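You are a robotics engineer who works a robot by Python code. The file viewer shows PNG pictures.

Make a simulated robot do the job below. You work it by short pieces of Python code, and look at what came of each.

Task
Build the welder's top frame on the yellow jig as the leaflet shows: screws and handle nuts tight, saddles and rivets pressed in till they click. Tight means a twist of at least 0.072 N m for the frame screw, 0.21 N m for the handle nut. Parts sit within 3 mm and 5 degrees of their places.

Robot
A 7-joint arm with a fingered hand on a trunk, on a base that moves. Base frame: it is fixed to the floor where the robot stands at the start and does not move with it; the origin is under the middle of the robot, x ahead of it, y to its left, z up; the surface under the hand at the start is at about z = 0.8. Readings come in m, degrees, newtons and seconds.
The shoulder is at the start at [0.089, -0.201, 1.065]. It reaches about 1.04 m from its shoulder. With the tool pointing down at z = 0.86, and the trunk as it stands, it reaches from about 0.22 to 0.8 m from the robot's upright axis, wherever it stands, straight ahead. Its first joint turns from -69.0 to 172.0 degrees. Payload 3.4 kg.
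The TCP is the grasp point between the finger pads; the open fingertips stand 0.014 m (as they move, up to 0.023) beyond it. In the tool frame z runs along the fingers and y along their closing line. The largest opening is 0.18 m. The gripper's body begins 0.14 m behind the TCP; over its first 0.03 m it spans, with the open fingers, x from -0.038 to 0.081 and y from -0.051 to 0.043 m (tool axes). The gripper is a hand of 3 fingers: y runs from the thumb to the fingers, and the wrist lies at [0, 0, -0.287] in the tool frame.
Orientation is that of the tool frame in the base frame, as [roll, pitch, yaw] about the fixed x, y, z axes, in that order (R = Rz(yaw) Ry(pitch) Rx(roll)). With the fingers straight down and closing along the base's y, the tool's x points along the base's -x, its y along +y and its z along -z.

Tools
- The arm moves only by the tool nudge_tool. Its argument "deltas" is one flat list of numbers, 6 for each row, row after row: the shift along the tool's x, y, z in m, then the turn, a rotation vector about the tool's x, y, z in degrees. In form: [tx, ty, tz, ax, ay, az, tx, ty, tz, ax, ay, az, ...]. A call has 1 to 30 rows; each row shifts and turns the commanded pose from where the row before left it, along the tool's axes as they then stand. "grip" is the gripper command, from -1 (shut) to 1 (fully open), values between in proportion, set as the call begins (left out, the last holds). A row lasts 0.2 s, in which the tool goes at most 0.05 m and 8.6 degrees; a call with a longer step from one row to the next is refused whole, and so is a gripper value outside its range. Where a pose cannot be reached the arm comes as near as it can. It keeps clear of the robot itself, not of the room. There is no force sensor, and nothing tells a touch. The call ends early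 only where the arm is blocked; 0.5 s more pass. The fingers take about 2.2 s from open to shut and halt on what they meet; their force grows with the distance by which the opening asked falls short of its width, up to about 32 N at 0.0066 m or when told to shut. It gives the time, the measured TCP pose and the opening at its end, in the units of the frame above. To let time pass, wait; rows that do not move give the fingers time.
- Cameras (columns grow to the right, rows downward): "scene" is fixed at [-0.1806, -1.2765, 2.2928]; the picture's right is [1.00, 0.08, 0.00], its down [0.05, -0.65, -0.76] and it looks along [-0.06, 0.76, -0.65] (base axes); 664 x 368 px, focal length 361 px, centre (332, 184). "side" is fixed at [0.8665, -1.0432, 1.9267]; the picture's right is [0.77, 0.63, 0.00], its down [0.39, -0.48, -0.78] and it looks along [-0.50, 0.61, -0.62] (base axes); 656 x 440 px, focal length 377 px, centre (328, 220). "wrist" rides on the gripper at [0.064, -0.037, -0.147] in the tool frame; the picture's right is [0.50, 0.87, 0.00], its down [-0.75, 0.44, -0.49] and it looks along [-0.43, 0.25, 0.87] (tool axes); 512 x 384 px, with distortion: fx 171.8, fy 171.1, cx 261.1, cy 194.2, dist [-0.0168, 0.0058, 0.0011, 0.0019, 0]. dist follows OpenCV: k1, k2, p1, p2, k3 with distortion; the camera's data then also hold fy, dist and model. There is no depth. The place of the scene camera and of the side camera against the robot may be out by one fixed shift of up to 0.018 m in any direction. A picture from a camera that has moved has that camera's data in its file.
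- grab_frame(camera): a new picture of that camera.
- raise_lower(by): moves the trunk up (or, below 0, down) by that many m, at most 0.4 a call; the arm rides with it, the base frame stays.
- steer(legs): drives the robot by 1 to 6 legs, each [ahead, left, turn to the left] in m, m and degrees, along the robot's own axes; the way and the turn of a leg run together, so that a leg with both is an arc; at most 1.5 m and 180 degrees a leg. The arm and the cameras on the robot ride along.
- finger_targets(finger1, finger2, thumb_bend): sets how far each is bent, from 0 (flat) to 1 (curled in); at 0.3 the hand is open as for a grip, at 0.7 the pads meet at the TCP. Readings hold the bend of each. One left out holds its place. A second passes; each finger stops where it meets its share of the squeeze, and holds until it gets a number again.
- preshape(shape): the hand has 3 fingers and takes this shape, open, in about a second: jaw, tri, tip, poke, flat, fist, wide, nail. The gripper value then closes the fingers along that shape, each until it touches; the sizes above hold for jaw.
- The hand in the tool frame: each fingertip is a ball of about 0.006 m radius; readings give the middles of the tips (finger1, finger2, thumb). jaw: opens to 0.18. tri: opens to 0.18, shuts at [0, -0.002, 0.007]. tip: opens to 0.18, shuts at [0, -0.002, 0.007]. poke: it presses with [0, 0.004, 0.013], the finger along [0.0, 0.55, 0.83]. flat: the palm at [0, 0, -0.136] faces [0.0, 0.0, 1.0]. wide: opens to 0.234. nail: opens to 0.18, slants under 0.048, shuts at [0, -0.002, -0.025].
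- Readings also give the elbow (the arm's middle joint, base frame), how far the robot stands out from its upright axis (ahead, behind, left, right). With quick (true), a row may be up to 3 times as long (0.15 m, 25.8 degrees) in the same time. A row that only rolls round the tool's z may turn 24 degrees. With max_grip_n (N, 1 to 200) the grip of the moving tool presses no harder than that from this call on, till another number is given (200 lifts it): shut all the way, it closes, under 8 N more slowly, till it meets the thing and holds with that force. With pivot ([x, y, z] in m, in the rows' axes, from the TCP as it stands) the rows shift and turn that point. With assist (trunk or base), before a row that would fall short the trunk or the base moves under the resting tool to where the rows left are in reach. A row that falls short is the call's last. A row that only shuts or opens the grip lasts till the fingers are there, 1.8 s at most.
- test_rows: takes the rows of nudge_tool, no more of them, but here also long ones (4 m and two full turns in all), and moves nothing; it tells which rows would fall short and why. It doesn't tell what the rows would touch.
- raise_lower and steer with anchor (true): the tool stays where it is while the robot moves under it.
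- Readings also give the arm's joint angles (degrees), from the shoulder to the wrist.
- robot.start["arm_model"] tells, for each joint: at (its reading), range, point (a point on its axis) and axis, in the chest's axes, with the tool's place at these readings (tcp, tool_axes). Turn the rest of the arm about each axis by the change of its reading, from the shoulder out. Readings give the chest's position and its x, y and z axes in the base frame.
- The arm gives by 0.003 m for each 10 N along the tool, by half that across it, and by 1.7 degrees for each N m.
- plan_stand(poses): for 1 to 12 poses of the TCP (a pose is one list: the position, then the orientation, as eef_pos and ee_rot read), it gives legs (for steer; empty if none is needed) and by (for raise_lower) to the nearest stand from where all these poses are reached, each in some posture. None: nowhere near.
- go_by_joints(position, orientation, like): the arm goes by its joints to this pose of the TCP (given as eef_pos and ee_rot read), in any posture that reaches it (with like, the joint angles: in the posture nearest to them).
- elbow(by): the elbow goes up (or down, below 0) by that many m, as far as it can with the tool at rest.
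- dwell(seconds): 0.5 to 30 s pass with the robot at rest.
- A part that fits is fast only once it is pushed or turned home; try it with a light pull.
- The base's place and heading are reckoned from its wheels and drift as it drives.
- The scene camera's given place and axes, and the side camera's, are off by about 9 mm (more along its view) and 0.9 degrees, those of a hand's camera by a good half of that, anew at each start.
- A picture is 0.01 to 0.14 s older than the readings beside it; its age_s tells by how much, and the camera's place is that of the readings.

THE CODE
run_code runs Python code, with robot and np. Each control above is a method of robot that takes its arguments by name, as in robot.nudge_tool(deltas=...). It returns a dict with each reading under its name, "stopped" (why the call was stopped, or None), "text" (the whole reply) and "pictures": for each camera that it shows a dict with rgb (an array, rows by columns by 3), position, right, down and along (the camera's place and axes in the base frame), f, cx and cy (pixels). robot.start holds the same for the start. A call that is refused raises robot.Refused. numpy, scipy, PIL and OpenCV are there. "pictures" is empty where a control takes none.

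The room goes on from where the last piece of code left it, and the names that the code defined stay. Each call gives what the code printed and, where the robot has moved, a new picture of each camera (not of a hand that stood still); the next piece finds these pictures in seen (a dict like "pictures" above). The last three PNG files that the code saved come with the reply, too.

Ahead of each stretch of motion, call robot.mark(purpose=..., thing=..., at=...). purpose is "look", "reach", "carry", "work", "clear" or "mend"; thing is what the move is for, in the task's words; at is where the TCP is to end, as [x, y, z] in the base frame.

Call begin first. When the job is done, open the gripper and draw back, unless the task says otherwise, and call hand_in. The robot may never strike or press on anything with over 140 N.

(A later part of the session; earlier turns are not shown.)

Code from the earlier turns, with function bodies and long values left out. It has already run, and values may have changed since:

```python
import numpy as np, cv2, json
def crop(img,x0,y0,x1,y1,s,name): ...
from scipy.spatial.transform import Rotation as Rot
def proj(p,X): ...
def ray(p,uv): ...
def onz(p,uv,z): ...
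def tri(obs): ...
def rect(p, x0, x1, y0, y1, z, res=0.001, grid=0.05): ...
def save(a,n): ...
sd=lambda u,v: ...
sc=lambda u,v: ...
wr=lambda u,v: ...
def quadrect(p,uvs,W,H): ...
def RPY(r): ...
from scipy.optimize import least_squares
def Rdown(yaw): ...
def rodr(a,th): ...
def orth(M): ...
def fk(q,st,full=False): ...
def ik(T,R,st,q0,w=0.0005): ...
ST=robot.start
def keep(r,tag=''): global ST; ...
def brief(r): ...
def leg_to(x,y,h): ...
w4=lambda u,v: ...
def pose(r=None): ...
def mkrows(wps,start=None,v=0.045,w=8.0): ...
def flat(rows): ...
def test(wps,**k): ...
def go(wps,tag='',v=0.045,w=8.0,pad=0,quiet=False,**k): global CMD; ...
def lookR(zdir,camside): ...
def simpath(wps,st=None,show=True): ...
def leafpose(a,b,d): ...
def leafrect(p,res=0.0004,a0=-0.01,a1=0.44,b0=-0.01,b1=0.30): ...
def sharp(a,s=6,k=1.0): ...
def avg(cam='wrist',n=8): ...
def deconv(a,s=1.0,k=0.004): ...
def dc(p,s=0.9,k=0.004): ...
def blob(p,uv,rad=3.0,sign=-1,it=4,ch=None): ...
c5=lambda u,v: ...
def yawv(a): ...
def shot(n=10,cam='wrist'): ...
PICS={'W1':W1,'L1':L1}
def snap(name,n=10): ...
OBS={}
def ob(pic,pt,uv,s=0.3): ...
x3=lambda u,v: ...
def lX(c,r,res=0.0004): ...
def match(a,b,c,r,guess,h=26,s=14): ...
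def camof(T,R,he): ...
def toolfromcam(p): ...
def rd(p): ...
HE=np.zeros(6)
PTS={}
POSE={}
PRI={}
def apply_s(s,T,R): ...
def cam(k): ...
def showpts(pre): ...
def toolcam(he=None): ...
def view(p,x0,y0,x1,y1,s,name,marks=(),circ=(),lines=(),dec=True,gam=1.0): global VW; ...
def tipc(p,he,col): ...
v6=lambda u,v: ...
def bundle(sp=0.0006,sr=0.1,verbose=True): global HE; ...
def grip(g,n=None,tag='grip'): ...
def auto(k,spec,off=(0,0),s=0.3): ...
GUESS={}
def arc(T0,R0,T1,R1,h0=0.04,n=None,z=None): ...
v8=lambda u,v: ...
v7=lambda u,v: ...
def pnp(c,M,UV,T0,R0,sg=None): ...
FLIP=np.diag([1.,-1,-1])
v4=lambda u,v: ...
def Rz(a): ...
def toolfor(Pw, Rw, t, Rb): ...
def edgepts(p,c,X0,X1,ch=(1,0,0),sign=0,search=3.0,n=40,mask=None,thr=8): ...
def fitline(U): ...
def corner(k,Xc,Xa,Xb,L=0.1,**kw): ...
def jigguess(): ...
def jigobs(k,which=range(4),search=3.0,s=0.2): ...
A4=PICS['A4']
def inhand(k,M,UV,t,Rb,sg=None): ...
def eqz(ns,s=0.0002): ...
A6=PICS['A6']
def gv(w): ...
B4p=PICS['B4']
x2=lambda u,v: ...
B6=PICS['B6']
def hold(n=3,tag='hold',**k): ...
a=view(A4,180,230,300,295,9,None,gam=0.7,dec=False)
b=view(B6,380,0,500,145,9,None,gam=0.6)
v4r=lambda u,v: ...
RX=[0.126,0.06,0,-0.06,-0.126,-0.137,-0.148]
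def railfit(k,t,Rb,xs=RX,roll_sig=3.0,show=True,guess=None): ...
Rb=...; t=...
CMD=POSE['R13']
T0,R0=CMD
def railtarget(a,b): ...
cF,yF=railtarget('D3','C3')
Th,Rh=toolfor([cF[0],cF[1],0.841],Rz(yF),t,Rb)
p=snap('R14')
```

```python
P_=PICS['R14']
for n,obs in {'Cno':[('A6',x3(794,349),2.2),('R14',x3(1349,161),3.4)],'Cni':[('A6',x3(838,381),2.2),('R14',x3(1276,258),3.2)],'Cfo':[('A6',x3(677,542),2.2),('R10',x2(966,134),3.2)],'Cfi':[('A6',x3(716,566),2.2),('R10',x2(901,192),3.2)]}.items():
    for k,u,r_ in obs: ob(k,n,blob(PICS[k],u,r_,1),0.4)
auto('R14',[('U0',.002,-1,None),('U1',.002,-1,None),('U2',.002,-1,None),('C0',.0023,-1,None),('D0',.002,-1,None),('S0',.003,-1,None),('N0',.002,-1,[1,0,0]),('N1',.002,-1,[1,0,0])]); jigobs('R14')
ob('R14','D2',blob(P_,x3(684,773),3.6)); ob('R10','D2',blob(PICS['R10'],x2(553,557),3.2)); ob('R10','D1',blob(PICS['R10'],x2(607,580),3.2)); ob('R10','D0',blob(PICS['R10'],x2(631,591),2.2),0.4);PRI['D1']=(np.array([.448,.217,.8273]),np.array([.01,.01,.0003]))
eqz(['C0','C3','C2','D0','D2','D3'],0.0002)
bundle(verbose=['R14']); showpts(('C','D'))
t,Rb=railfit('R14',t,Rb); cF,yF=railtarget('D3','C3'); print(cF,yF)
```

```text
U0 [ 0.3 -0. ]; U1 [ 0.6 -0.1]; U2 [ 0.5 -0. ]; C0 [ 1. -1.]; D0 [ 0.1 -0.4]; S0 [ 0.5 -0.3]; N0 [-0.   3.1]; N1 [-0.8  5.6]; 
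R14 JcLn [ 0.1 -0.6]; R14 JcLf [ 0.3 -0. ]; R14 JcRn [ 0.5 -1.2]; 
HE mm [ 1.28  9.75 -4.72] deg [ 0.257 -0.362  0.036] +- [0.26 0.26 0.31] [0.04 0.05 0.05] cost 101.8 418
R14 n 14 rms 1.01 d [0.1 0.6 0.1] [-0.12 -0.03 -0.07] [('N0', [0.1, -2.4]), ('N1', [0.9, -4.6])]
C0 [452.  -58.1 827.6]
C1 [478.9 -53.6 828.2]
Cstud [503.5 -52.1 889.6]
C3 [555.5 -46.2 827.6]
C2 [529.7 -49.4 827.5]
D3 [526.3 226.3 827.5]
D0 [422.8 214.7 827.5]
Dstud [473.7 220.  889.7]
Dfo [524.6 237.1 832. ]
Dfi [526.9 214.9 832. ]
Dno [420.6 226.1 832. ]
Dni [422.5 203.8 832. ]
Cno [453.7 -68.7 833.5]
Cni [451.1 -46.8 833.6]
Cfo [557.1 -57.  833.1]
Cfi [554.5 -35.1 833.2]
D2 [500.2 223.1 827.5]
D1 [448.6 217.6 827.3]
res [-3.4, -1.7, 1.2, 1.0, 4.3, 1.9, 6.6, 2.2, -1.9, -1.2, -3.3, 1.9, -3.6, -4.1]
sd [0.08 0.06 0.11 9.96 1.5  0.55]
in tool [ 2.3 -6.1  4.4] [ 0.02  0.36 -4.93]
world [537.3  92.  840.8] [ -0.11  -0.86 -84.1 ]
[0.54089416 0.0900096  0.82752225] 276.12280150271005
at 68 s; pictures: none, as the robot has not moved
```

```python
del OBS[('R14','N0')],OBS[('R14','N1')]
def auto(k,spec,off=(0,0),s=0.3,tol=1.6,quiet=False):
    c=cam(k); res=[]
    for n,rm,sign,ch in spec:
        X=PTS[n] if n in PTS else GUESS[n]; uv=proj(c,X)+off
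        if not(7<uv[0]<504 and 8<uv[1]<376): continue
        rad=max(2.2,1.25*max(np.linalg.norm(proj(c,X+rm*np.array(d))-proj(c,X)) for d in ([1,0,0],[0,1,0],[.7,.7,0],[.7,-.7,0]))+1.0)
        u=blob(PICS[k],uv,rad,sign,ch=ch); res.append((n,u,u-uv))
    if not res: return
    med=np.median([r[2] for r in res],0) if len(res)>2 else np.zeros(2)
    for n,u,e in res:
        ok=np.abs(e-med).max()<tol
        if ok: ob(k,n,u,s)
        if not quiet: print(n,np.round(e,1),'' if ok else 'X',end='; ')
    if not quiet: print()
bundle(verbose=['R14'])
def railfit(k,t,Rb,xs=RX,show=True,guess=None):
    P_=PICS[k]; c=toolcam(); M_=[];UV=[]
    for i,x in enumerate(xs):
        X=t+Rb@np.array([x,0,0]); uv=proj(c,X) if guess is None else np.array(guess[i])
        if not(3<uv[0]<508 and 6<uv[1]<380): continue
        rad=max(2.2,1.25*max(np.linalg.norm(proj(c,X+Rb@np.array(d)*0.002)-proj(c,X)) for d in([1,0,0],[0,1,0]))+1)
        M_.append([x,0,0]); UV.append(blob(P_,uv,rad,ch=[0,0,1]))
    M_=np.array(M_);UV=np.array(UV)
    def f(x):
        R=Rot.from_rotvec(x[3:]).as_matrix()@Rb
        return np.r_[(proj(c,M_@R.T+t+x[:3])-UV).ravel()/0.15,R[2,1]/0.01]
    s=least_squares(f,np.zeros(6),x_scale=0.01,loss='soft_l1'); t=t+s.x[:3]; Rb=Rot.from_rotvec(s.x[3:]).as_matrix()@Rb
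    if show: print('res',np.round(s.fun[:-1]*0.15,1).tolist())
    T,R=POSE[k] if k in POSE else rd(P_)
    print('in tool',np.round(t*1e3,1),np.round(np.degrees(Rot.from_matrix(Rb@FLIP).as_rotvec()),2))
    print('world',np.round((T+R@t)*1e3,1),np.round(Rot.from_matrix(R@Rb).as_euler('xyz',degrees=True),2),'ends',np.round((T+R@(t+Rb[:,0]*0.137))*1e3,1),np.round((T+R@(t-Rb[:,0]*0.137))*1e3,1)); return t,Rb
t,Rb=railfit('R14',t,Rb,guess=[x3(*u) for u in [(982,47),(828,339),(734,519),(666,650),(608,758),(602,774),(596,790)]])
print(PTS['C3']*1e3,PTS['D3']*1e3)
```

```text
HE mm [ 1.33  9.71 -4.68] deg [ 0.238 -0.354  0.047] +- [0.26 0.26 0.31] [0.04 0.05 0.05] cost 49.5 414
R14 n 12 rms 0.09 d [0.  0.3 0.3] [ 0.04  0.03 -0.08] []
res [-0.1, -0.0, 0.1, 0.0, 0.1, 0.0, 0.0, -0.0, -0.1, 0.1, -0.1, 0.1, 0.0, -0.3]
in tool [  2.2 -10.7   3.8] [ 0.    0.29 -1.78]
world [541.7  91.9 841.6] [ -0.14  -0.63 -87.26] ends [548.3 -45.  843.1] [535.2 228.7 840.1]
[555.47742672 -46.22026295 827.64768569] [526.28750085 226.29850098 827.59141243]
at 68 s; pictures: none, as the robot has not moved
```

```python
CMD=POSE['R14']; cF,yF=railtarget('D3','C3')
Th,Rh=toolfor([cF[0],cF[1],0.8385],Rz(yF),t,Rb)
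go([(Th,Rh,0.01,1.2)],'alignR1'); print(ST['fingertips'])
p=snap('R15')
FIXF=[('U0',.002,-1,None),('U1',.002,-1,None),('U2',.002,-1,None),('U3',.002,-1,None),('C0',.0023,-1,None),('D0',.002,-1,None),('D2',.0035,-1,None),('S0',.003,-1,None),('Cni',.0012,1,None),('Cno',.0012,1,None)]
def locate(k,spec,jig=range(4)):
    auto(k,spec); jigobs(k,jig); bundle(verbose=[k])
locate('R15',FIXF); t,Rb=railfit('R15',t,Rb); print(PTS['C3']*1e3,PTS['D3']*1e3)
save(np.hstack([view(p,290,0,370,80,8,None,gam=0.8),view(p,175,220,255,300,8,None,gam=0.8)]),'a.png')
```

```text
t 69.0 stop None pos [0.5304, 0.0902, 0.8415] rot [-179.8, 0.3, -85.8] w 0.0237 q [70.7, 136.6, -72.2, 114.4, -71.0, 75.2, 25.1] base [-0.0563, 0.2967, 50.2]
  err mm [ 0.3 -1.2 -0.8] deg [ 0.03 -0.21 -0.13]
[[0.0052, 0.004, 0.004], [-0.0019, 0.0033, 0.0074], [-0.0006, -0.0257, 0.0074]]
U0 [ 0.1 -0.5] ; U1 [ 0.4 -0.5] ; U2 [ 0.4 -0.4] ; U3 [ 0.9 -0.4] ; C0 [ 0.3 -0.5] ; D0 [ 0.2 -0.3] ; D2 [ 0.2 -0.4] ; S0 [ 0.4 -0.1] ; Cni [ 0.1 -0.7] ; Cno [ 0.1 -0.6] ; 
R15 JcLn [ 0.  -0.5]; R15 JcLf [ 0.  -0.1]; R15 JcRn [-0.1 -0.6]; 
HE mm [ 1.29  9.66 -4.76] deg [ 0.235 -0.346  0.053] +- [0.25 0.25 0.3 ] [0.04 0.05 0.05] cost 53.3 440
R15 n 13 rms 0.11 d [0.  0.4 0.4] [-0.03  0.02 -0.  ] []
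res [-0.1, -0.0, 0.1, 0.0, 0.0, 0.0, 0.0, 0.0, 0.0, 0.0, -0.1, 0.0, -0.1, -0.1]
in tool [  2.  -11.    3.7] [ 0.    0.39 -0.67]
world [541.2  89.5 838.5] [  0.09  -0.14 -85.1 ] ends [552.9 -47.  838.8] [529.5 226.  838.2]
[555.44716144 -46.2542516  827.72414883] [526.28444696 226.32130972 827.66537158]
at 69 s; pictures: scene, wrist, side, a.png
```

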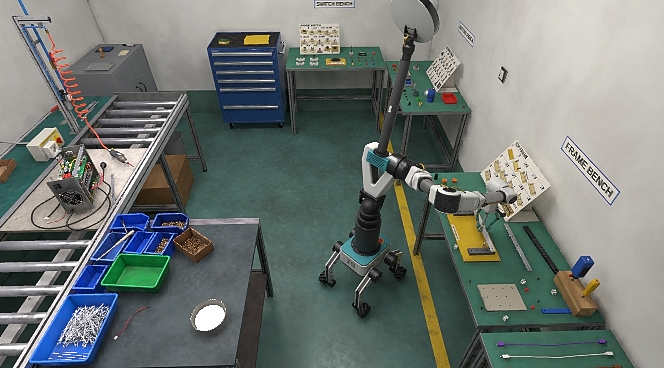

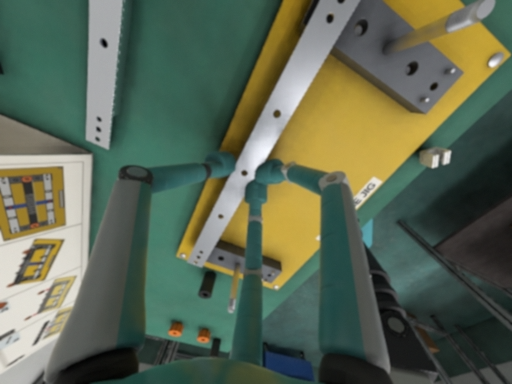

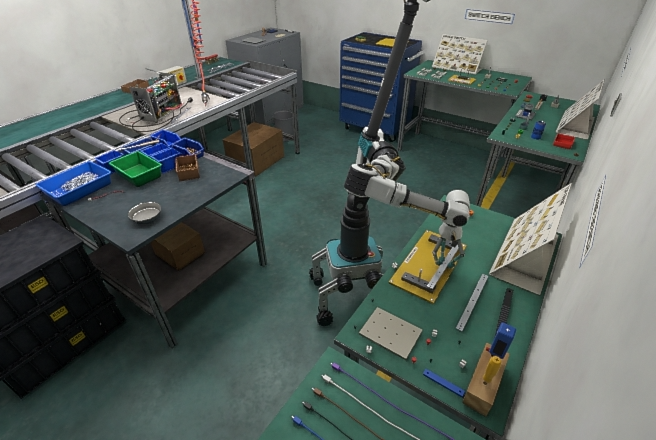

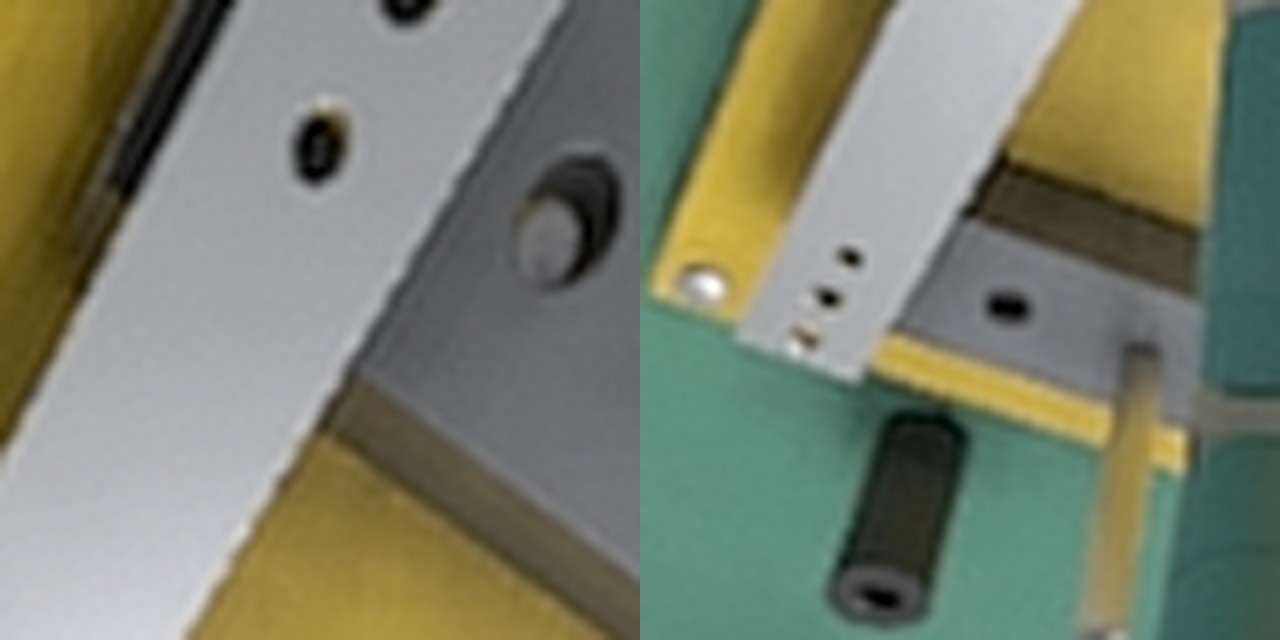

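```python
CMD=POSE['R15']; cF,yF=railtarget('D3','C3')
Th,Rh=toolfor([cF[0],cF[1],0.8372],Rz(yF),t,Rb)
go([(Th,Rh,0.01,0.7)],'alignR1',pad=4); print(ST['fingertips'])
p=snap('R16')
locate('R16',FIXF); t,Rb=railfit('R16',t,Rb); print(PTS['C3']*1e3,PTS['D3']*1e3)
save(np.hstack([view(p,290,0,370,80,8,None,gam=0.8),view(p,175,220,255,300,8,None,gam=0.8)]),'a.png')
```

```text
t 70.2 stop None pos [0.5291, 0.0905, 0.8403] rot [179.9, 0.2, -84.6] w 0.0244 q [70.7, 136.4, -72.4, 114.3, -71.1, 75.2, 24.0] base [-0.0563, 0.2967, 50.2]
  err mm [-0.6 -0.4 -0.6] deg [-0.2   0.08 -0.04]
[[0.0052, 0.004, 0.004], [-0.0026, 0.0025, 0.0068], [-0.0006, -0.0257, 0.0074]]
U0 [1.1 0.2] ; U1 [1.2 0.1] ; U2 [1.1 0.2] ; U3 [1.7 0.4] ; C0 [ 1.5 -0. ] ; D0 [ 0.7 -0.2] ; D2 [ 0.7 -0. ] ; S0 [0.8 0. ] ; Cni [ 1.3 -0. ] ; Cno [ 1.6 -0.1] ; 
R16 JcLn [ 0.6 -0.1]; R16 JcLf [0.6 0.2]; R16 JcRn [ 1.7 -0.2]; 
HE mm [ 1.32  9.61 -4.82] deg [ 0.232 -0.353  0.065] +- [0.25 0.25 0.3 ] [0.04 0.04 0.05] cost 56.7 466
R16 n 13 rms 0.09 d [ 0.8  0.4 -0. ] [ 0.03 -0.04 -0.03] []
res [-0.0, -0.0, 0.0, -0.0, 0.1, 0.1, 0.1, 0.0, -0.0, -0.0, 0.0, 0.1, -0.1, -0.2]
in tool [  1.6 -11.3   3.5] [-0.01  0.99  0.77]
world [541.4  90.4 837. ] [-6.000e-02 -7.800e-01 -8.541e+01] ends [552.3 -46.2 838.9] [530.4 226.9 835.2]
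[555.37961109 -46.30960787 827.77118969] [526.28676139 226.30912862 827.70161919]
at 70 s; pictures: scene, wrist, side, a.png
```

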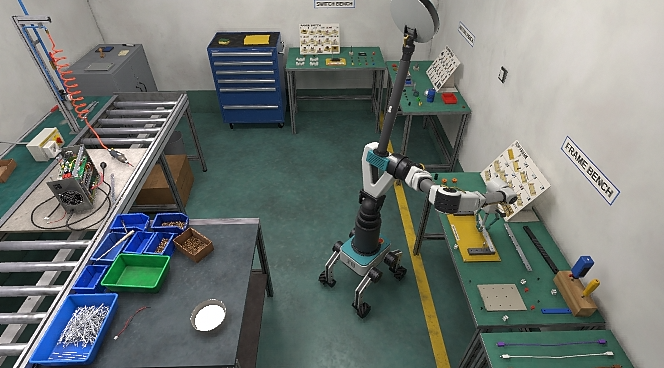

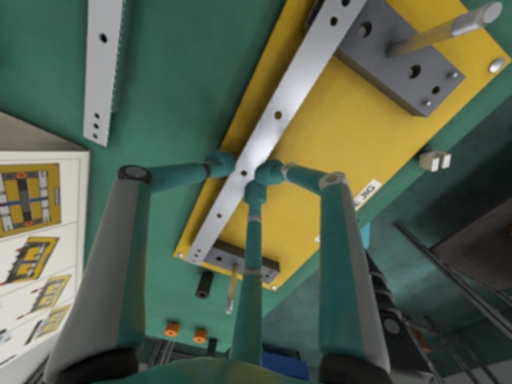

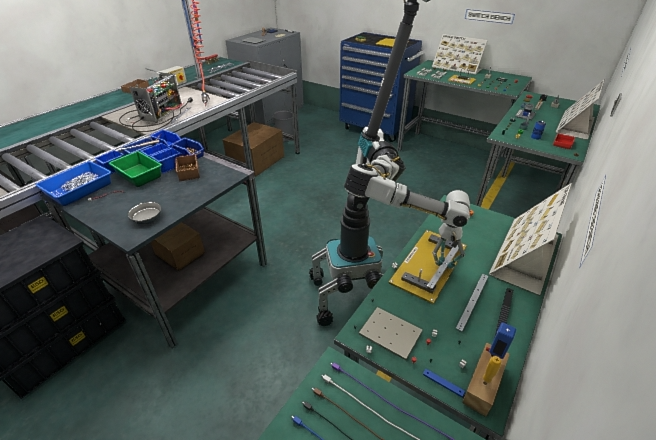

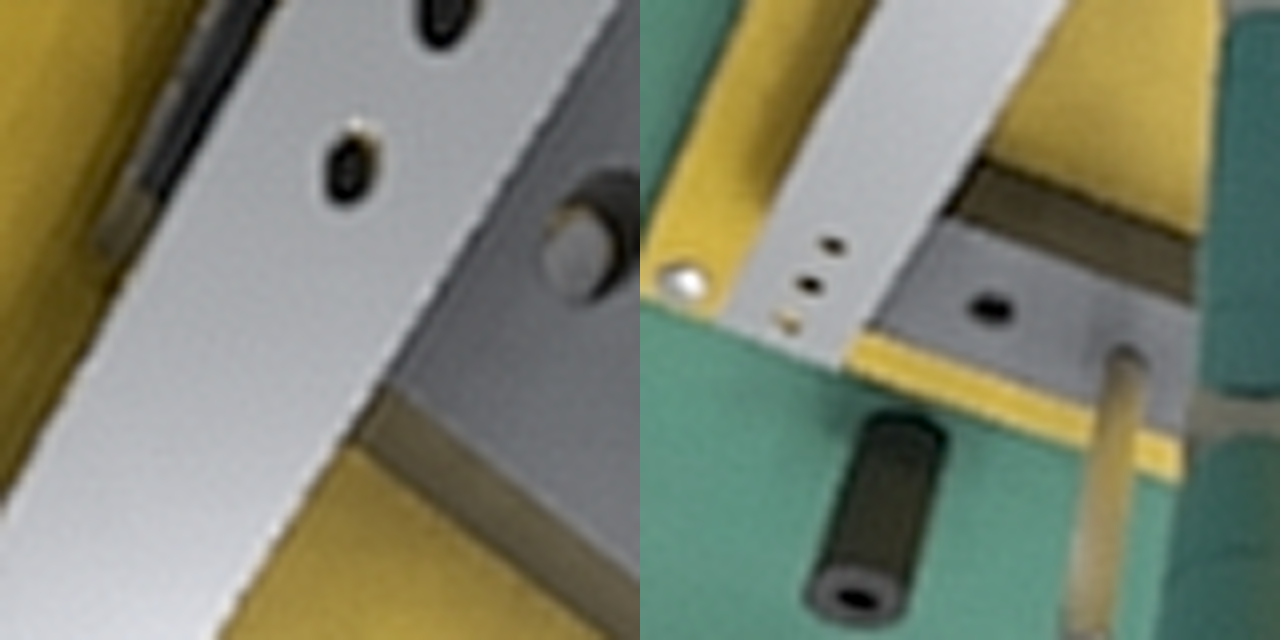

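```python
c=cam('B4'); v9=lambda u,v:(400+(u+.5)/9-.5,(v+.5)/9-.5)
dU=(PTS['U7']-PTS['U1']); dU/=np.linalg.norm(dU); nU=np.cross([0,0,1],dU); cU=PTS['U1']+dU*0.137
def onplane(c,uv,P0,n): d=ray(c,uv); return c['position']+d*((P0-c['position'])@n)/(d@n)
for nm,u in [('top corner',(655,122)),('web bottom corner',(630,135)),('flange top',(848,432)),('flange bottom',(758,468))]:
    X=onplane(c,v9(*u),cU-nU*0.011,nU); print(nm,np.round([(X-cU)@dU*1e3,X[2]*1e3],1))
c=cam('B6'); v9=lambda u,v:(380+(u+.5)/9-.5,(v-585+.5)/9-.5)
for nm,u in [('top corner',(42,750)),('flange top',(268,925)),('flange bottom',(228,942))]:
    X=onplane(c,v9(*u),cU-nU*0.011,nU); print(nm,np.round([(X-cU)@dU*1e3,X[2]*1e3],1))
# right block's inner face, in this picture
c=cam('R16'); P_=PICS['R16']; dC=PTS['C3']-PTS['C0']; dC/=np.linalg.norm(dC); nC=np.cross([0,0,1],dC); cC=(PTS['C3']+PTS['C0'])/2
U=edgepts(P_,c,cC+nC*0.016-dC*0.055,cC+nC*0.016+dC*0.035,ch=(0,0,1),n=12); print([np.round((onz(c,u,0.8277)-cC)@nC*1e3,1) for u in U])
view(P_,290,0,400,80,11,'a.png',gam=0.6)
```

```text
top corner [-154.6  811.4]
web bottom corner [-154.4  809.4]
flange top [-119.1  809.3]
flange bottom [-117.2  801.4]
top corner [-154.9  810.3]
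flange top [-117.1  808.6]
flange bottom [-117.1  801.9]
[np.float64(16.9), np.float64(16.9), np.float64(16.9), np.float64(16.9), np.float64(16.9), np.float64(16.9), np.float64(16.9), np.float64(16.9), np.float64(16.9), np.float64(16.9), np.float64(16.9), np.float64(16.8)]
at 70 s; pictures: a.png
```

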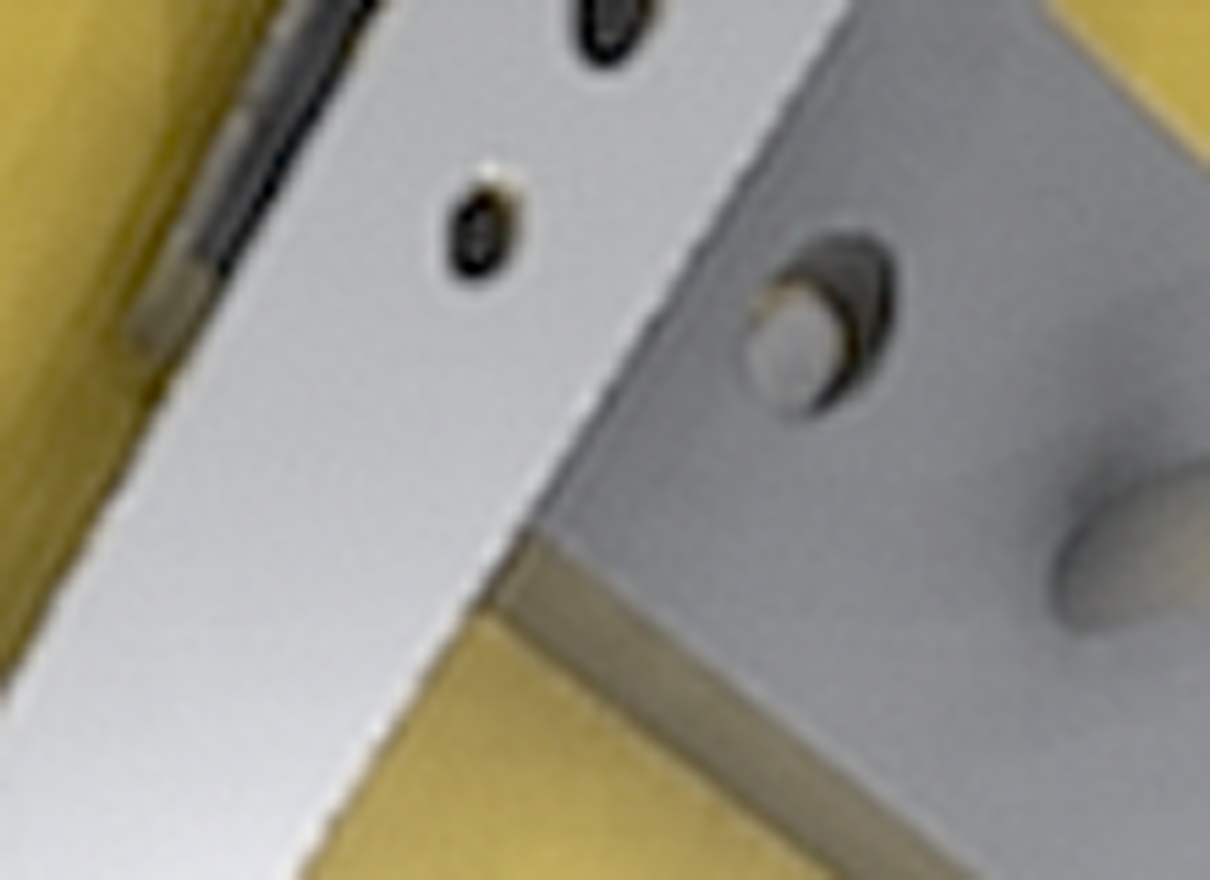

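```python
def railR(yaw,pitch): return RPY([0,pitch,yaw]).as_matrix()   # pitch>0: +x end down
CMD=POSE['R16']; cF,yF=railtarget('D3','C3')
Th,Rh=toolfor([cF[0],cF[1],0.8405],railR(yF+0.9,1.5),t,Rb)
go([(Th,Rh,0.01,4)],'alignR1'); print(ST['fingertips'])
p=snap('R17')
locate('R17',FIXF); t,Rb=railfit('R17',t,Rb); print(PTS['C3']*1e3,PTS['D3']*1e3)
```

```text
t 71.0 stop None pos [0.5297, 0.0908, 0.8442] rot [-179.9, 2.6, -81.8] w 0.0244 q [73.4, 137.0, -73.8, 113.4, -69.9, 76.0, 19.0] base [-0.0563, 0.2967, 50.2]
  err mm [0.3 0.9 0.1] deg [ 0.11 -0.05  0.44]
[[0.0052, 0.004, 0.004], [-0.0026, 0.0025, 0.0068], [-0.0006, -0.0257, 0.0074]]
U0 [-1.5 -0.2] ; U1 [-1.4 -0.3] ; U2 [-1.4 -0.2] ; U3 [-1.4 -0.2] ; C0 [-1.4 -0.3] ; D0 [-4.9 -3.5] X; D2 [-1.1 -0.1] ; S0 [-1.   0.1] ; Cni [-1.3 -0.6] ; Cno [-1.5 -0.6] ; 
R17 JcLn [-0.8 -0.1]; R17 JcLf [-0.9 -0.1]; R17 JcRn [-1.5 -0.3]; 
HE mm [ 1.27  9.65 -4.78] deg [ 0.234 -0.342  0.053] +- [0.24 0.25 0.29] [0.04 0.04 0.05] cost 60.4 490
R17 n 12 rms 0.09 d [-1.  -0.5 -0. ] [-0.04 -0.    0.01] []
res [-0.1, -0.0, 0.0, -0.0, 0.1, 0.0, 0.1, 0.1, -0.2, 0.1, -0.0, -0.2, -0.0, -0.0]
in tool [  1.6 -11.3   3.4] [-0.01  1.27  0.99]
world [540.8  90.1 840.9] [ 5.00e-02  1.30e+00 -8.28e+01] ends [557.9 -45.8 837.8] [523.6 226.  844. ]
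[555.42703491 -46.21483817 827.76705039] [526.28788411 226.3412815  827.70942889]
at 71 s; pictures: scene, wrist, side
```

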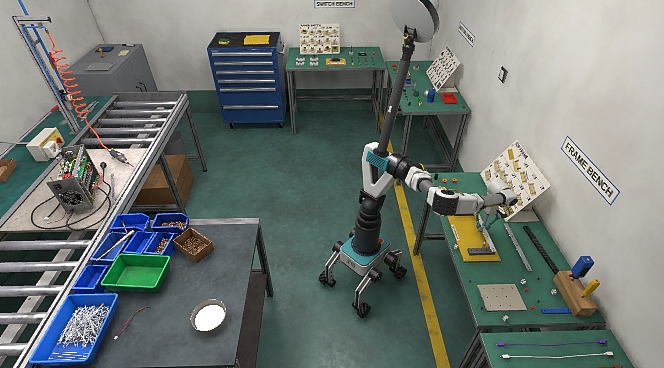

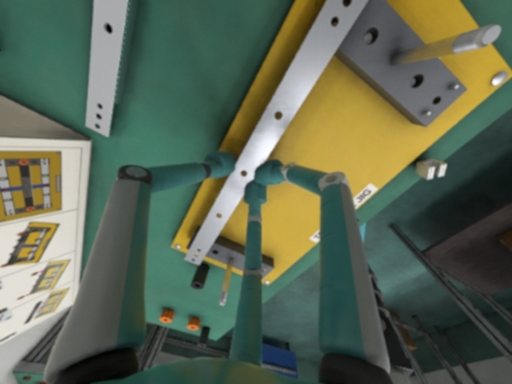

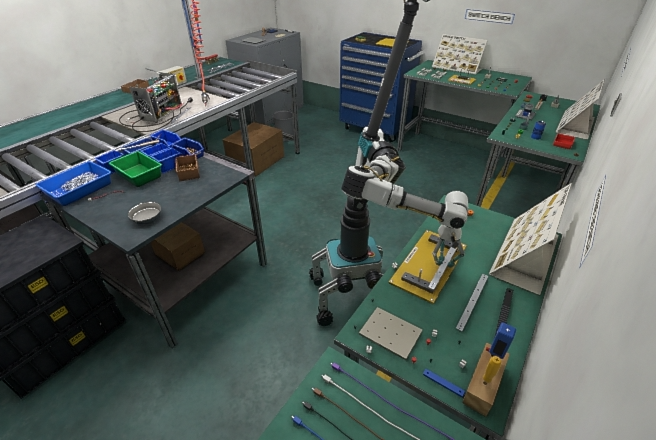

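```python
CMD=POSE['R17']; cF,yF=railtarget('D3','C3')
Th,Rh=toolfor([cF[0],cF[1],0.8402],railR(yF+0.1,1.4),t,Rb)
go([(Th,Rh,0.01,4),(Th,Rh),(Th-[0,0,0.0045],Rh,0.0023)],'insR1'); print(ST['fingertips'])
p=snap('R18')
locate('R18',FIXF); t,Rb=railfit('R18',t,Rb); print(PTS['C3']*1e3,PTS['D3']*1e3)
save(np.hstack([view(p,290,0,370,80,8,None,gam=0.8),view(p,175,220,255,300,8,None,gam=0.8)]),'a.png')
```

```text
t 72.4 stop None pos [0.5304, 0.0902, 0.8387] rot [180.0, 2.6, -82.8] w 0.0238 q [73.4, 136.6, -74.4, 113.3, -70.2, 75.5, 20.1] base [-0.0563, 0.2967, 50.2]
  err mm [ 0.9  0.2 -0.5] deg [-0.08  0.04  0.01]
[[0.0049, 0.0042, 0.0032], [-0.0026, 0.0025, 0.0068], [-0.0006, -0.0257, 0.0074]]
U0 [-0.4 -0.3] ; U1 [-0.4 -0.3] ; U2 [-0.7 -0.4] ; U3 [-0.5 -0.4] ; C0 [-0.3 -0.4] ; D0 [-1.3  0. ] ; D2 [-0.4 -0.2] ; S0 [-0.1 -0.2] ; Cni [-0.4 -0.5] ; Cno [-0.4 -0.5] ; 
R18 JcLn [ 0.  -0.6]; R18 JcLf [-0.3 -0.2]; 
HE mm [ 1.27  9.64 -4.77] deg [ 0.229 -0.337  0.05 ] +- [0.24 0.24 0.29] [0.04 0.04 0.05] cost 68.2 514
R18 n 12 rms 0.22 d [-0.4 -0.   0.1] [ 0.03  0.04 -0.01] [('D0', [0.9, -0.3])]
res [0.1, 0.1, -0.2, -0.2, -0.1, 0.0, 0.0, -0.0, -0.0, 0.1, -0.0, 0.1, 0.2, -0.2]
in tool [  1.5 -11.5   3.5] [-0.02  1.57  1.27]
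world [542.   90.1 836. ] [ -0.12   1.05 -84.07] ends [556.1 -46.1 833.4] [527.8 226.4 838.5]
[555.45387967 -46.17681191 827.79382118] [526.30386765 226.35144503 827.77570076]
at 72 s; pictures: scene, wrist, side, a.png
```

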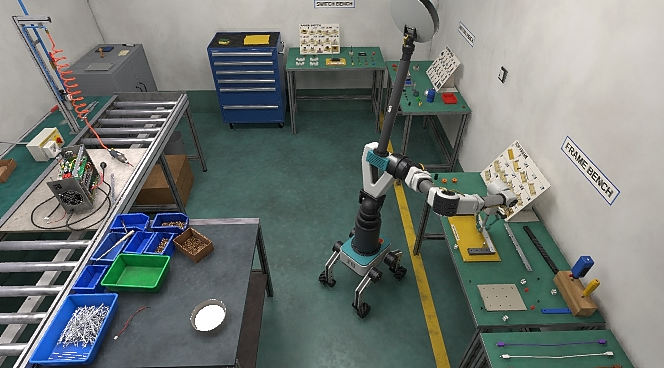

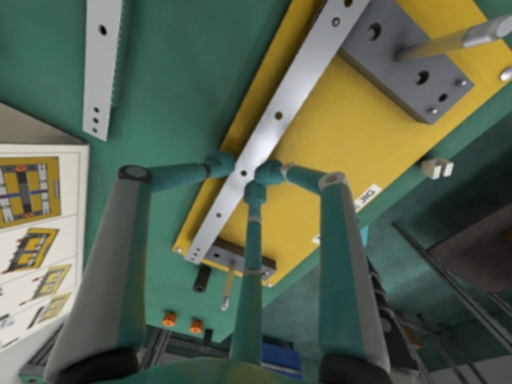

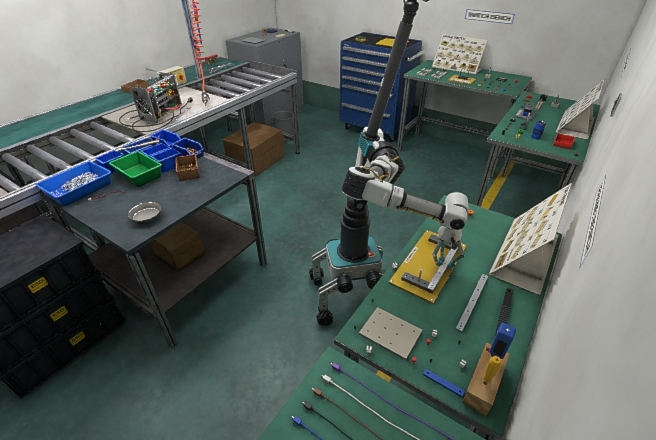

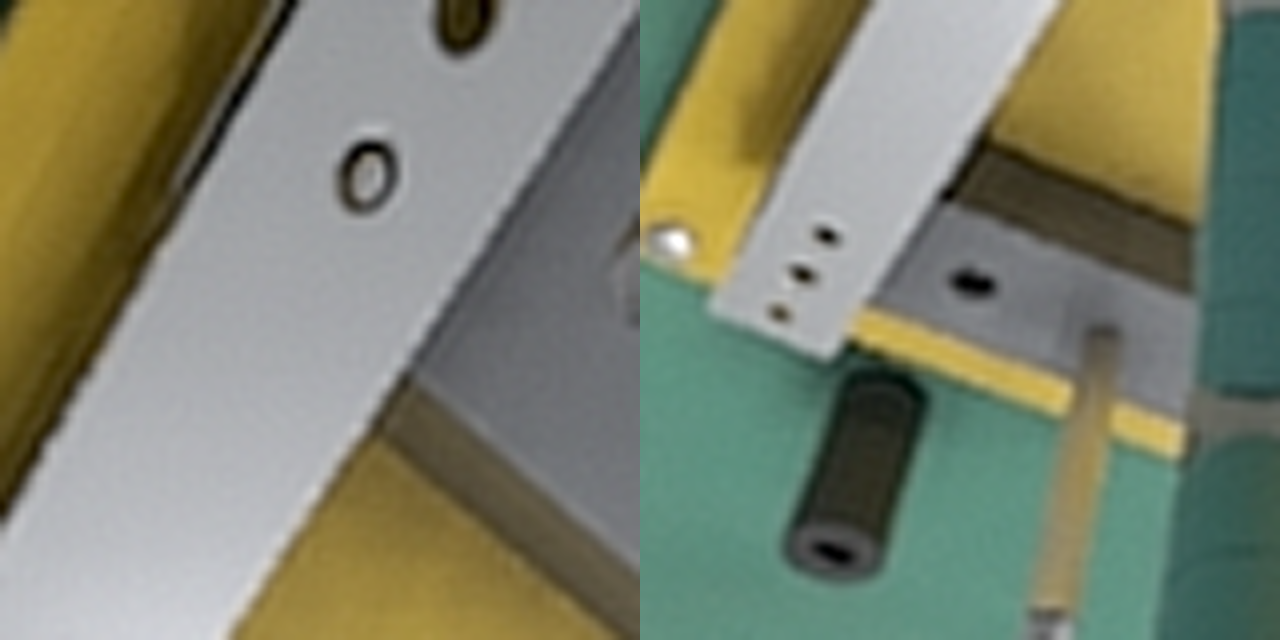

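```python
del OBS[('R18','D0')]
CMD=POSE['R18']; cF,yF=railtarget('D3','C3')
T1,R1=toolfor([cF[0],cF[1],0.8350],railR(yF+0.05,1.1),t,Rb)
T2,R2=toolfor([cF[0],cF[1],0.8303],railR(yF+0.05,0),t,Rb)
go([(T1,R1,0.01,4),(T1,R1),(T2,R2,0.0024)],'insR1'); print(ST['fingertips'])
p=snap('R19')
FIXF=[f for f in FIXF if f[0]!='D0']
locate('R19',FIXF); t,Rb=railfit('R19',t,Rb,xs=[0.06,0,-0.06,-0.137]); print(PTS['C3']*1e3,PTS['D3']*1e3)
save(np.hstack([view(p,290,0,370,80,8,None,gam=0.8),view(p,175,220,255,300,8,None,gam=0.8)]),'a.png')
```

```text
t 73.9 stop None pos [0.5277, 0.0897, 0.8333] rot [-179.9, 1.6, -82.7] w 0.0243 q [72.8, 136.4, -74.6, 114.2, -71.5, 74.7, 21.3] base [-0.0563, 0.2967, 50.2]
  err mm [-1.6 -0.3 -0.5] deg [ 0.04 -0.06 -0.13]
[[0.0049, 0.0042, 0.0032], [-0.0026, 0.0025, 0.0068], [-0.0006, -0.0257, 0.0074]]
U0 [ 0.9 -0.3] ; U1 [ 1.  -0.2] ; U2 [ 1.1 -0.2] ; U3 [1.5 0.1] ; C0 [ 0.2 -0.4] ; D2 [ 0.3 -0.3] ; S0 [ 0.3 -0.2] ; Cni [ 0.1 -0.5] ; Cno [ 0.  -0.6] ; 
R19 JcLn [ 0.7 -0.7]; R19 JcLf [ 0.3 -0.2]; 
HE mm [ 1.27  9.6  -4.85] deg [ 0.226 -0.335  0.054] +- [0.23 0.24 0.28] [0.04 0.04 0.05] cost 68.2 534
R19 n 11 rms 0.13 d [0.3 0.5 0.6] [-0.04 -0.   -0.03] []
res [0.0, 0.0, -0.0, -0.0, -0.0, -0.0, 0.0, 0.0]
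in tool [  1.5 -11.5   3.6] [-0.01  1.43  1.16]
world [540.3  90.1 830. ] [-2.000e-02  1.100e-01 -8.392e+01] ends [554.8 -46.1 829.7] [525.7 226.3 830.2]
[555.43662557 -46.22239602 827.81469749] [526.30066908 226.34055396 827.78287185]
at 74 s; pictures: scene, wrist, side, a.png
```

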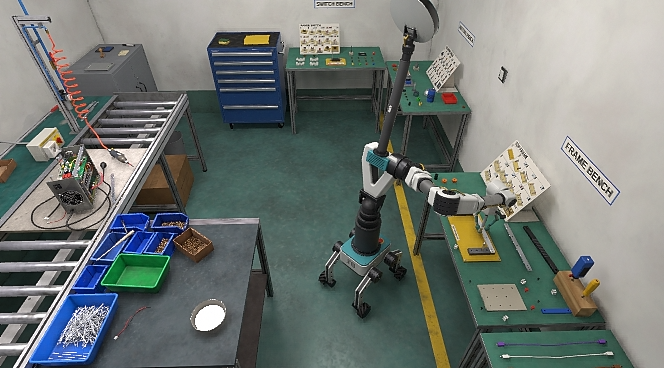

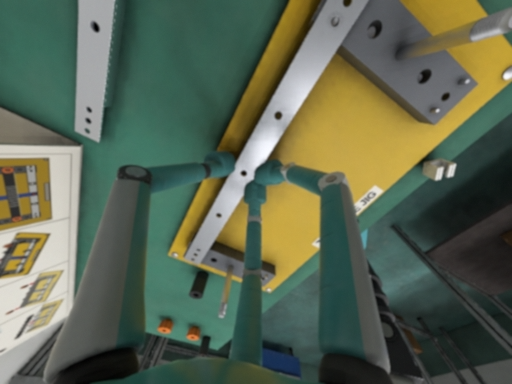

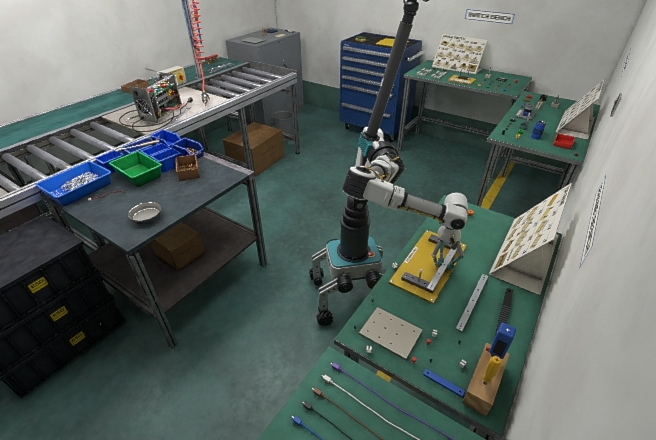

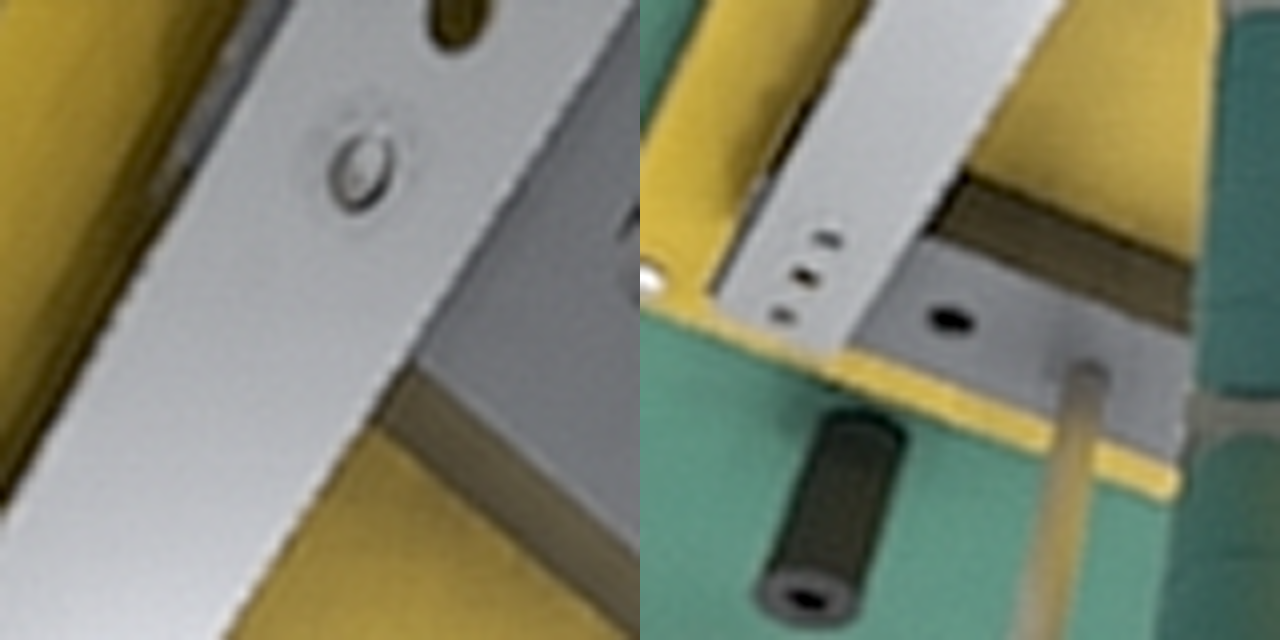

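```python
T0,R0=CMD
robot.mark(purpose='clear',thing='first rail',at=(T0+[0,0,0.03]).tolist())
grip(gv(0.052))
c2=(PTS['U1']+PTS['U7'])/2; d=PTS['U7']-PTS['U1']; y2=np.degrees(np.arctan2(d[1],d[0]))%360; print(c2,y2,PTS['U4'])
R2_=Rdown(y2); TR2=np.array([c2[0],c2[1],0.812])-R2_@np.array([0,-0.0065,0])
robot.mark(purpose='reach',thing='second rail',at=TR2.tolist())
wps=[(T0+[0.002,0,0.026],R0,0.026),(T0+[0.05,-0.02,0.032],R2_),(TR2+[-0.005,0.002,0.04],R2_),(TR2+[0,0,0.02],R2_,0.02)]
simpath(wps)
go(wps,'preR2')
p=snap('R20'); view(p,0,0,512,384,3,'a.png',gam=0.9)
```

```text
t 75.5 stop None pos [0.5291, 0.0905, 0.8339] rot [-179.9, 1.6, -82.7] w 0.0534 q [72.8, 136.5, -74.7, 114.3, -71.5, 74.6, 21.3] base [-0.0563, 0.2967, 50.2]
  tips [[0.0269, 0.016, 0.0075], [-0.028, 0.0158, 0.0065], [0.0005, -0.0333, 0.0072]] err [-0.2  0.5  0.1]
[0.7006759  0.00729837 0.8109972 ] 275.73433617350537 [0.70058223 0.00742808 0.81096672]
[ 72 136 -73 112 -70  76  20] 0.0
[ 72 136 -71 112 -69  78  20] 0.0
[ 71 134 -70 107 -70  79  19] 0.0
[ 69 131 -69 102 -70  80  18] 0.0
[ 69 129 -70  97 -70  80  15] 0.0
[ 68 127 -70  92 -70  81  12] 0.0
[ 68 125 -70  87 -70  81   9] 0.0
[ 67 122 -69  81 -70  82   6] 0.0
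[ 66 119 -69  75 -70  83   3] 0.0
[ 66 119 -70  75 -70  82   3] 0.0
[ 67 118 -71  75 -70  81   2] 0.0
[ 67 118 -71  75 -70  81   2] 0.0
t 77.8 stop None pos [0.6932, 0.0049, 0.8324] rot [-179.9, -0.1, -84.5] w 0.0529 q [66.0, 119.9, -70.9, 77.1, -69.7, 80.1, 3.4] base [-0.0563, 0.2967, 50.2]
  err mm [-1.  -1.7  0.4] deg [-0.09 -0.11 -0.23]
at 78 s; pictures: scene, wrist, side, a.png
```

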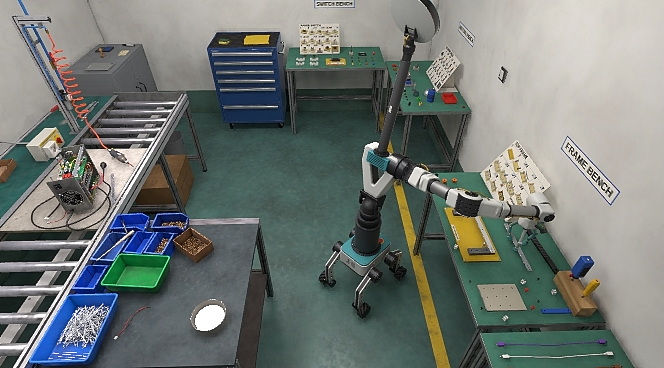

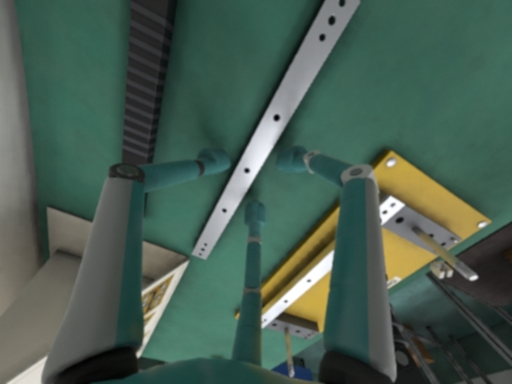

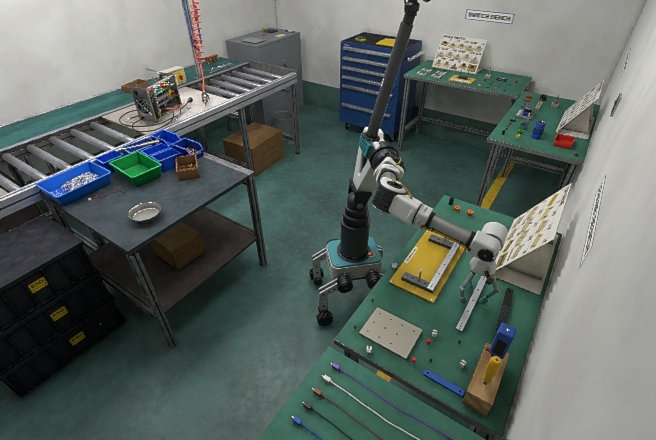

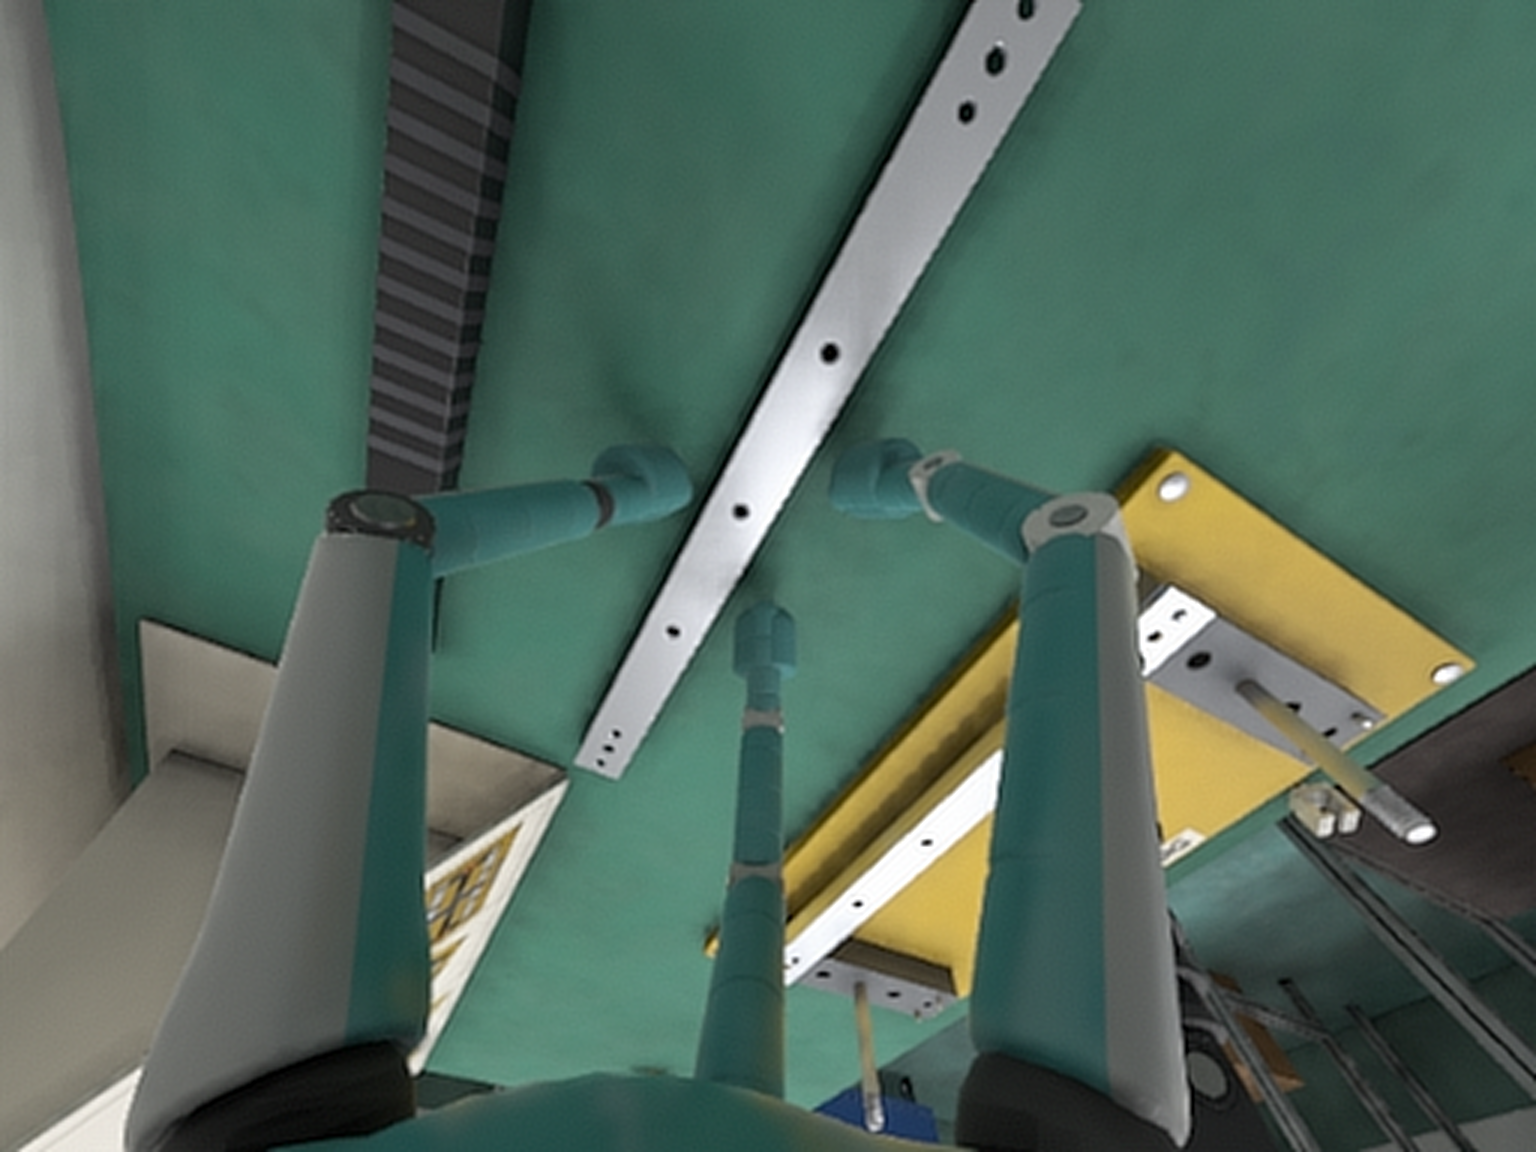

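```python
locate('R20',[(n,.002,-1,None) for n in('U0','U1','U2','U3','U4','U5','U6','U7')]+[('C2',.0035,-1,None),('C0',.002,-1,None),('D1',.003,-1,None),('D2',.003,-1,None)],jig=[2,3])
CMD=POSE['R20']
c2=PTS['U4']; TR2=np.array([c2[0],c2[1],0.812])-R2_@np.array([0,-0.006,0])
go([(TR2+[0,0,0.007],R2_,0.014),(TR2,R2_,0.007)],'downR2'); print(np.round(np.array(ST['fingertips'])*1e3,1).tolist())
def ft(f1,f2,th,tag='ft'):
    r=keep(robot.finger_targets(finger1=f1,finger2=f2,thumb_bend=th),tag); print('t',r['time'],r['stopped'],'w',r['gripper_width'],'bend',r['bend'],'tips',np.round(np.array(r['fingertips'])*1e3,1).tolist(),'err',np.round((pose()[0]-CMD[0])*1e3,1)); return r
ft(0.64,0.64,0.70); hold(2)
p=snap('R21'); view(p,200,130,310,230,9,'b.png',gam=0.7,circ=tipc(p,HE,(255,0,0)))
```

```text
U0 [-0.4  0.1] ; U1 [-0.5  0.1] ; U2 [-0.5  0. ] ; U3 [-0.7  0. ] ; U4 [-0.5 -0.3] ; U5 [-0.4 -0.3] ; U6 [ 0.1 -0.2] ; U7 [-0.2 -0.6] ; C2 [-0.2  0.3] ; C0 [-0.2  0.2] ; D1 [-0.4  0.3] ; D2 [-0.3  0.3] ; 
R20 JcRf [0.3 0.3]; R20 JcRn [ 0.1 -0.1]; 
HE mm [ 1.24  9.53 -4.86] deg [ 0.216 -0.32   0.054] +- [0.23 0.23 0.26] [0.04 0.04 0.05] cost 72.5 562
R20 n 14 rms 0.10 d [-0.4 -0.  -0.5] [0.01 0.02 0.03] []
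t 78.8 stop None pos [0.6954, 0.0079, 0.8146] rot [-179.9, -0.1, -84.1] w 0.0529 q [67.4, 118.7, -73.2, 77.0, -70.5, 78.7, 3.3] base [-0.0563, 0.2967, 50.2]
  err mm [0.6 1.2 2.6] deg [-0.09 -0.11  0.17]
[[27.6, 17.2, 7.5], [-28.0, 15.8, 6.5], [0.5, -33.3, 7.2]]
t 79.8 None w 0.033 bend [0.61, 0.61, 0.63] tips [[22.9, 11.8, 7.9], [-22.8, 13.4, 7.6], [1.0, -29.3, 10.6]] err [3.  2.  4.8]
t 80.3 w 0.0332 tips [[22.9, 11.8, 7.9], [-22.8, 13.4, 7.6], [1.0, -29.3, 10.6]] err [3.  2.  4.8]
at 80 s; pictures: scene, wrist, side, b.png
```

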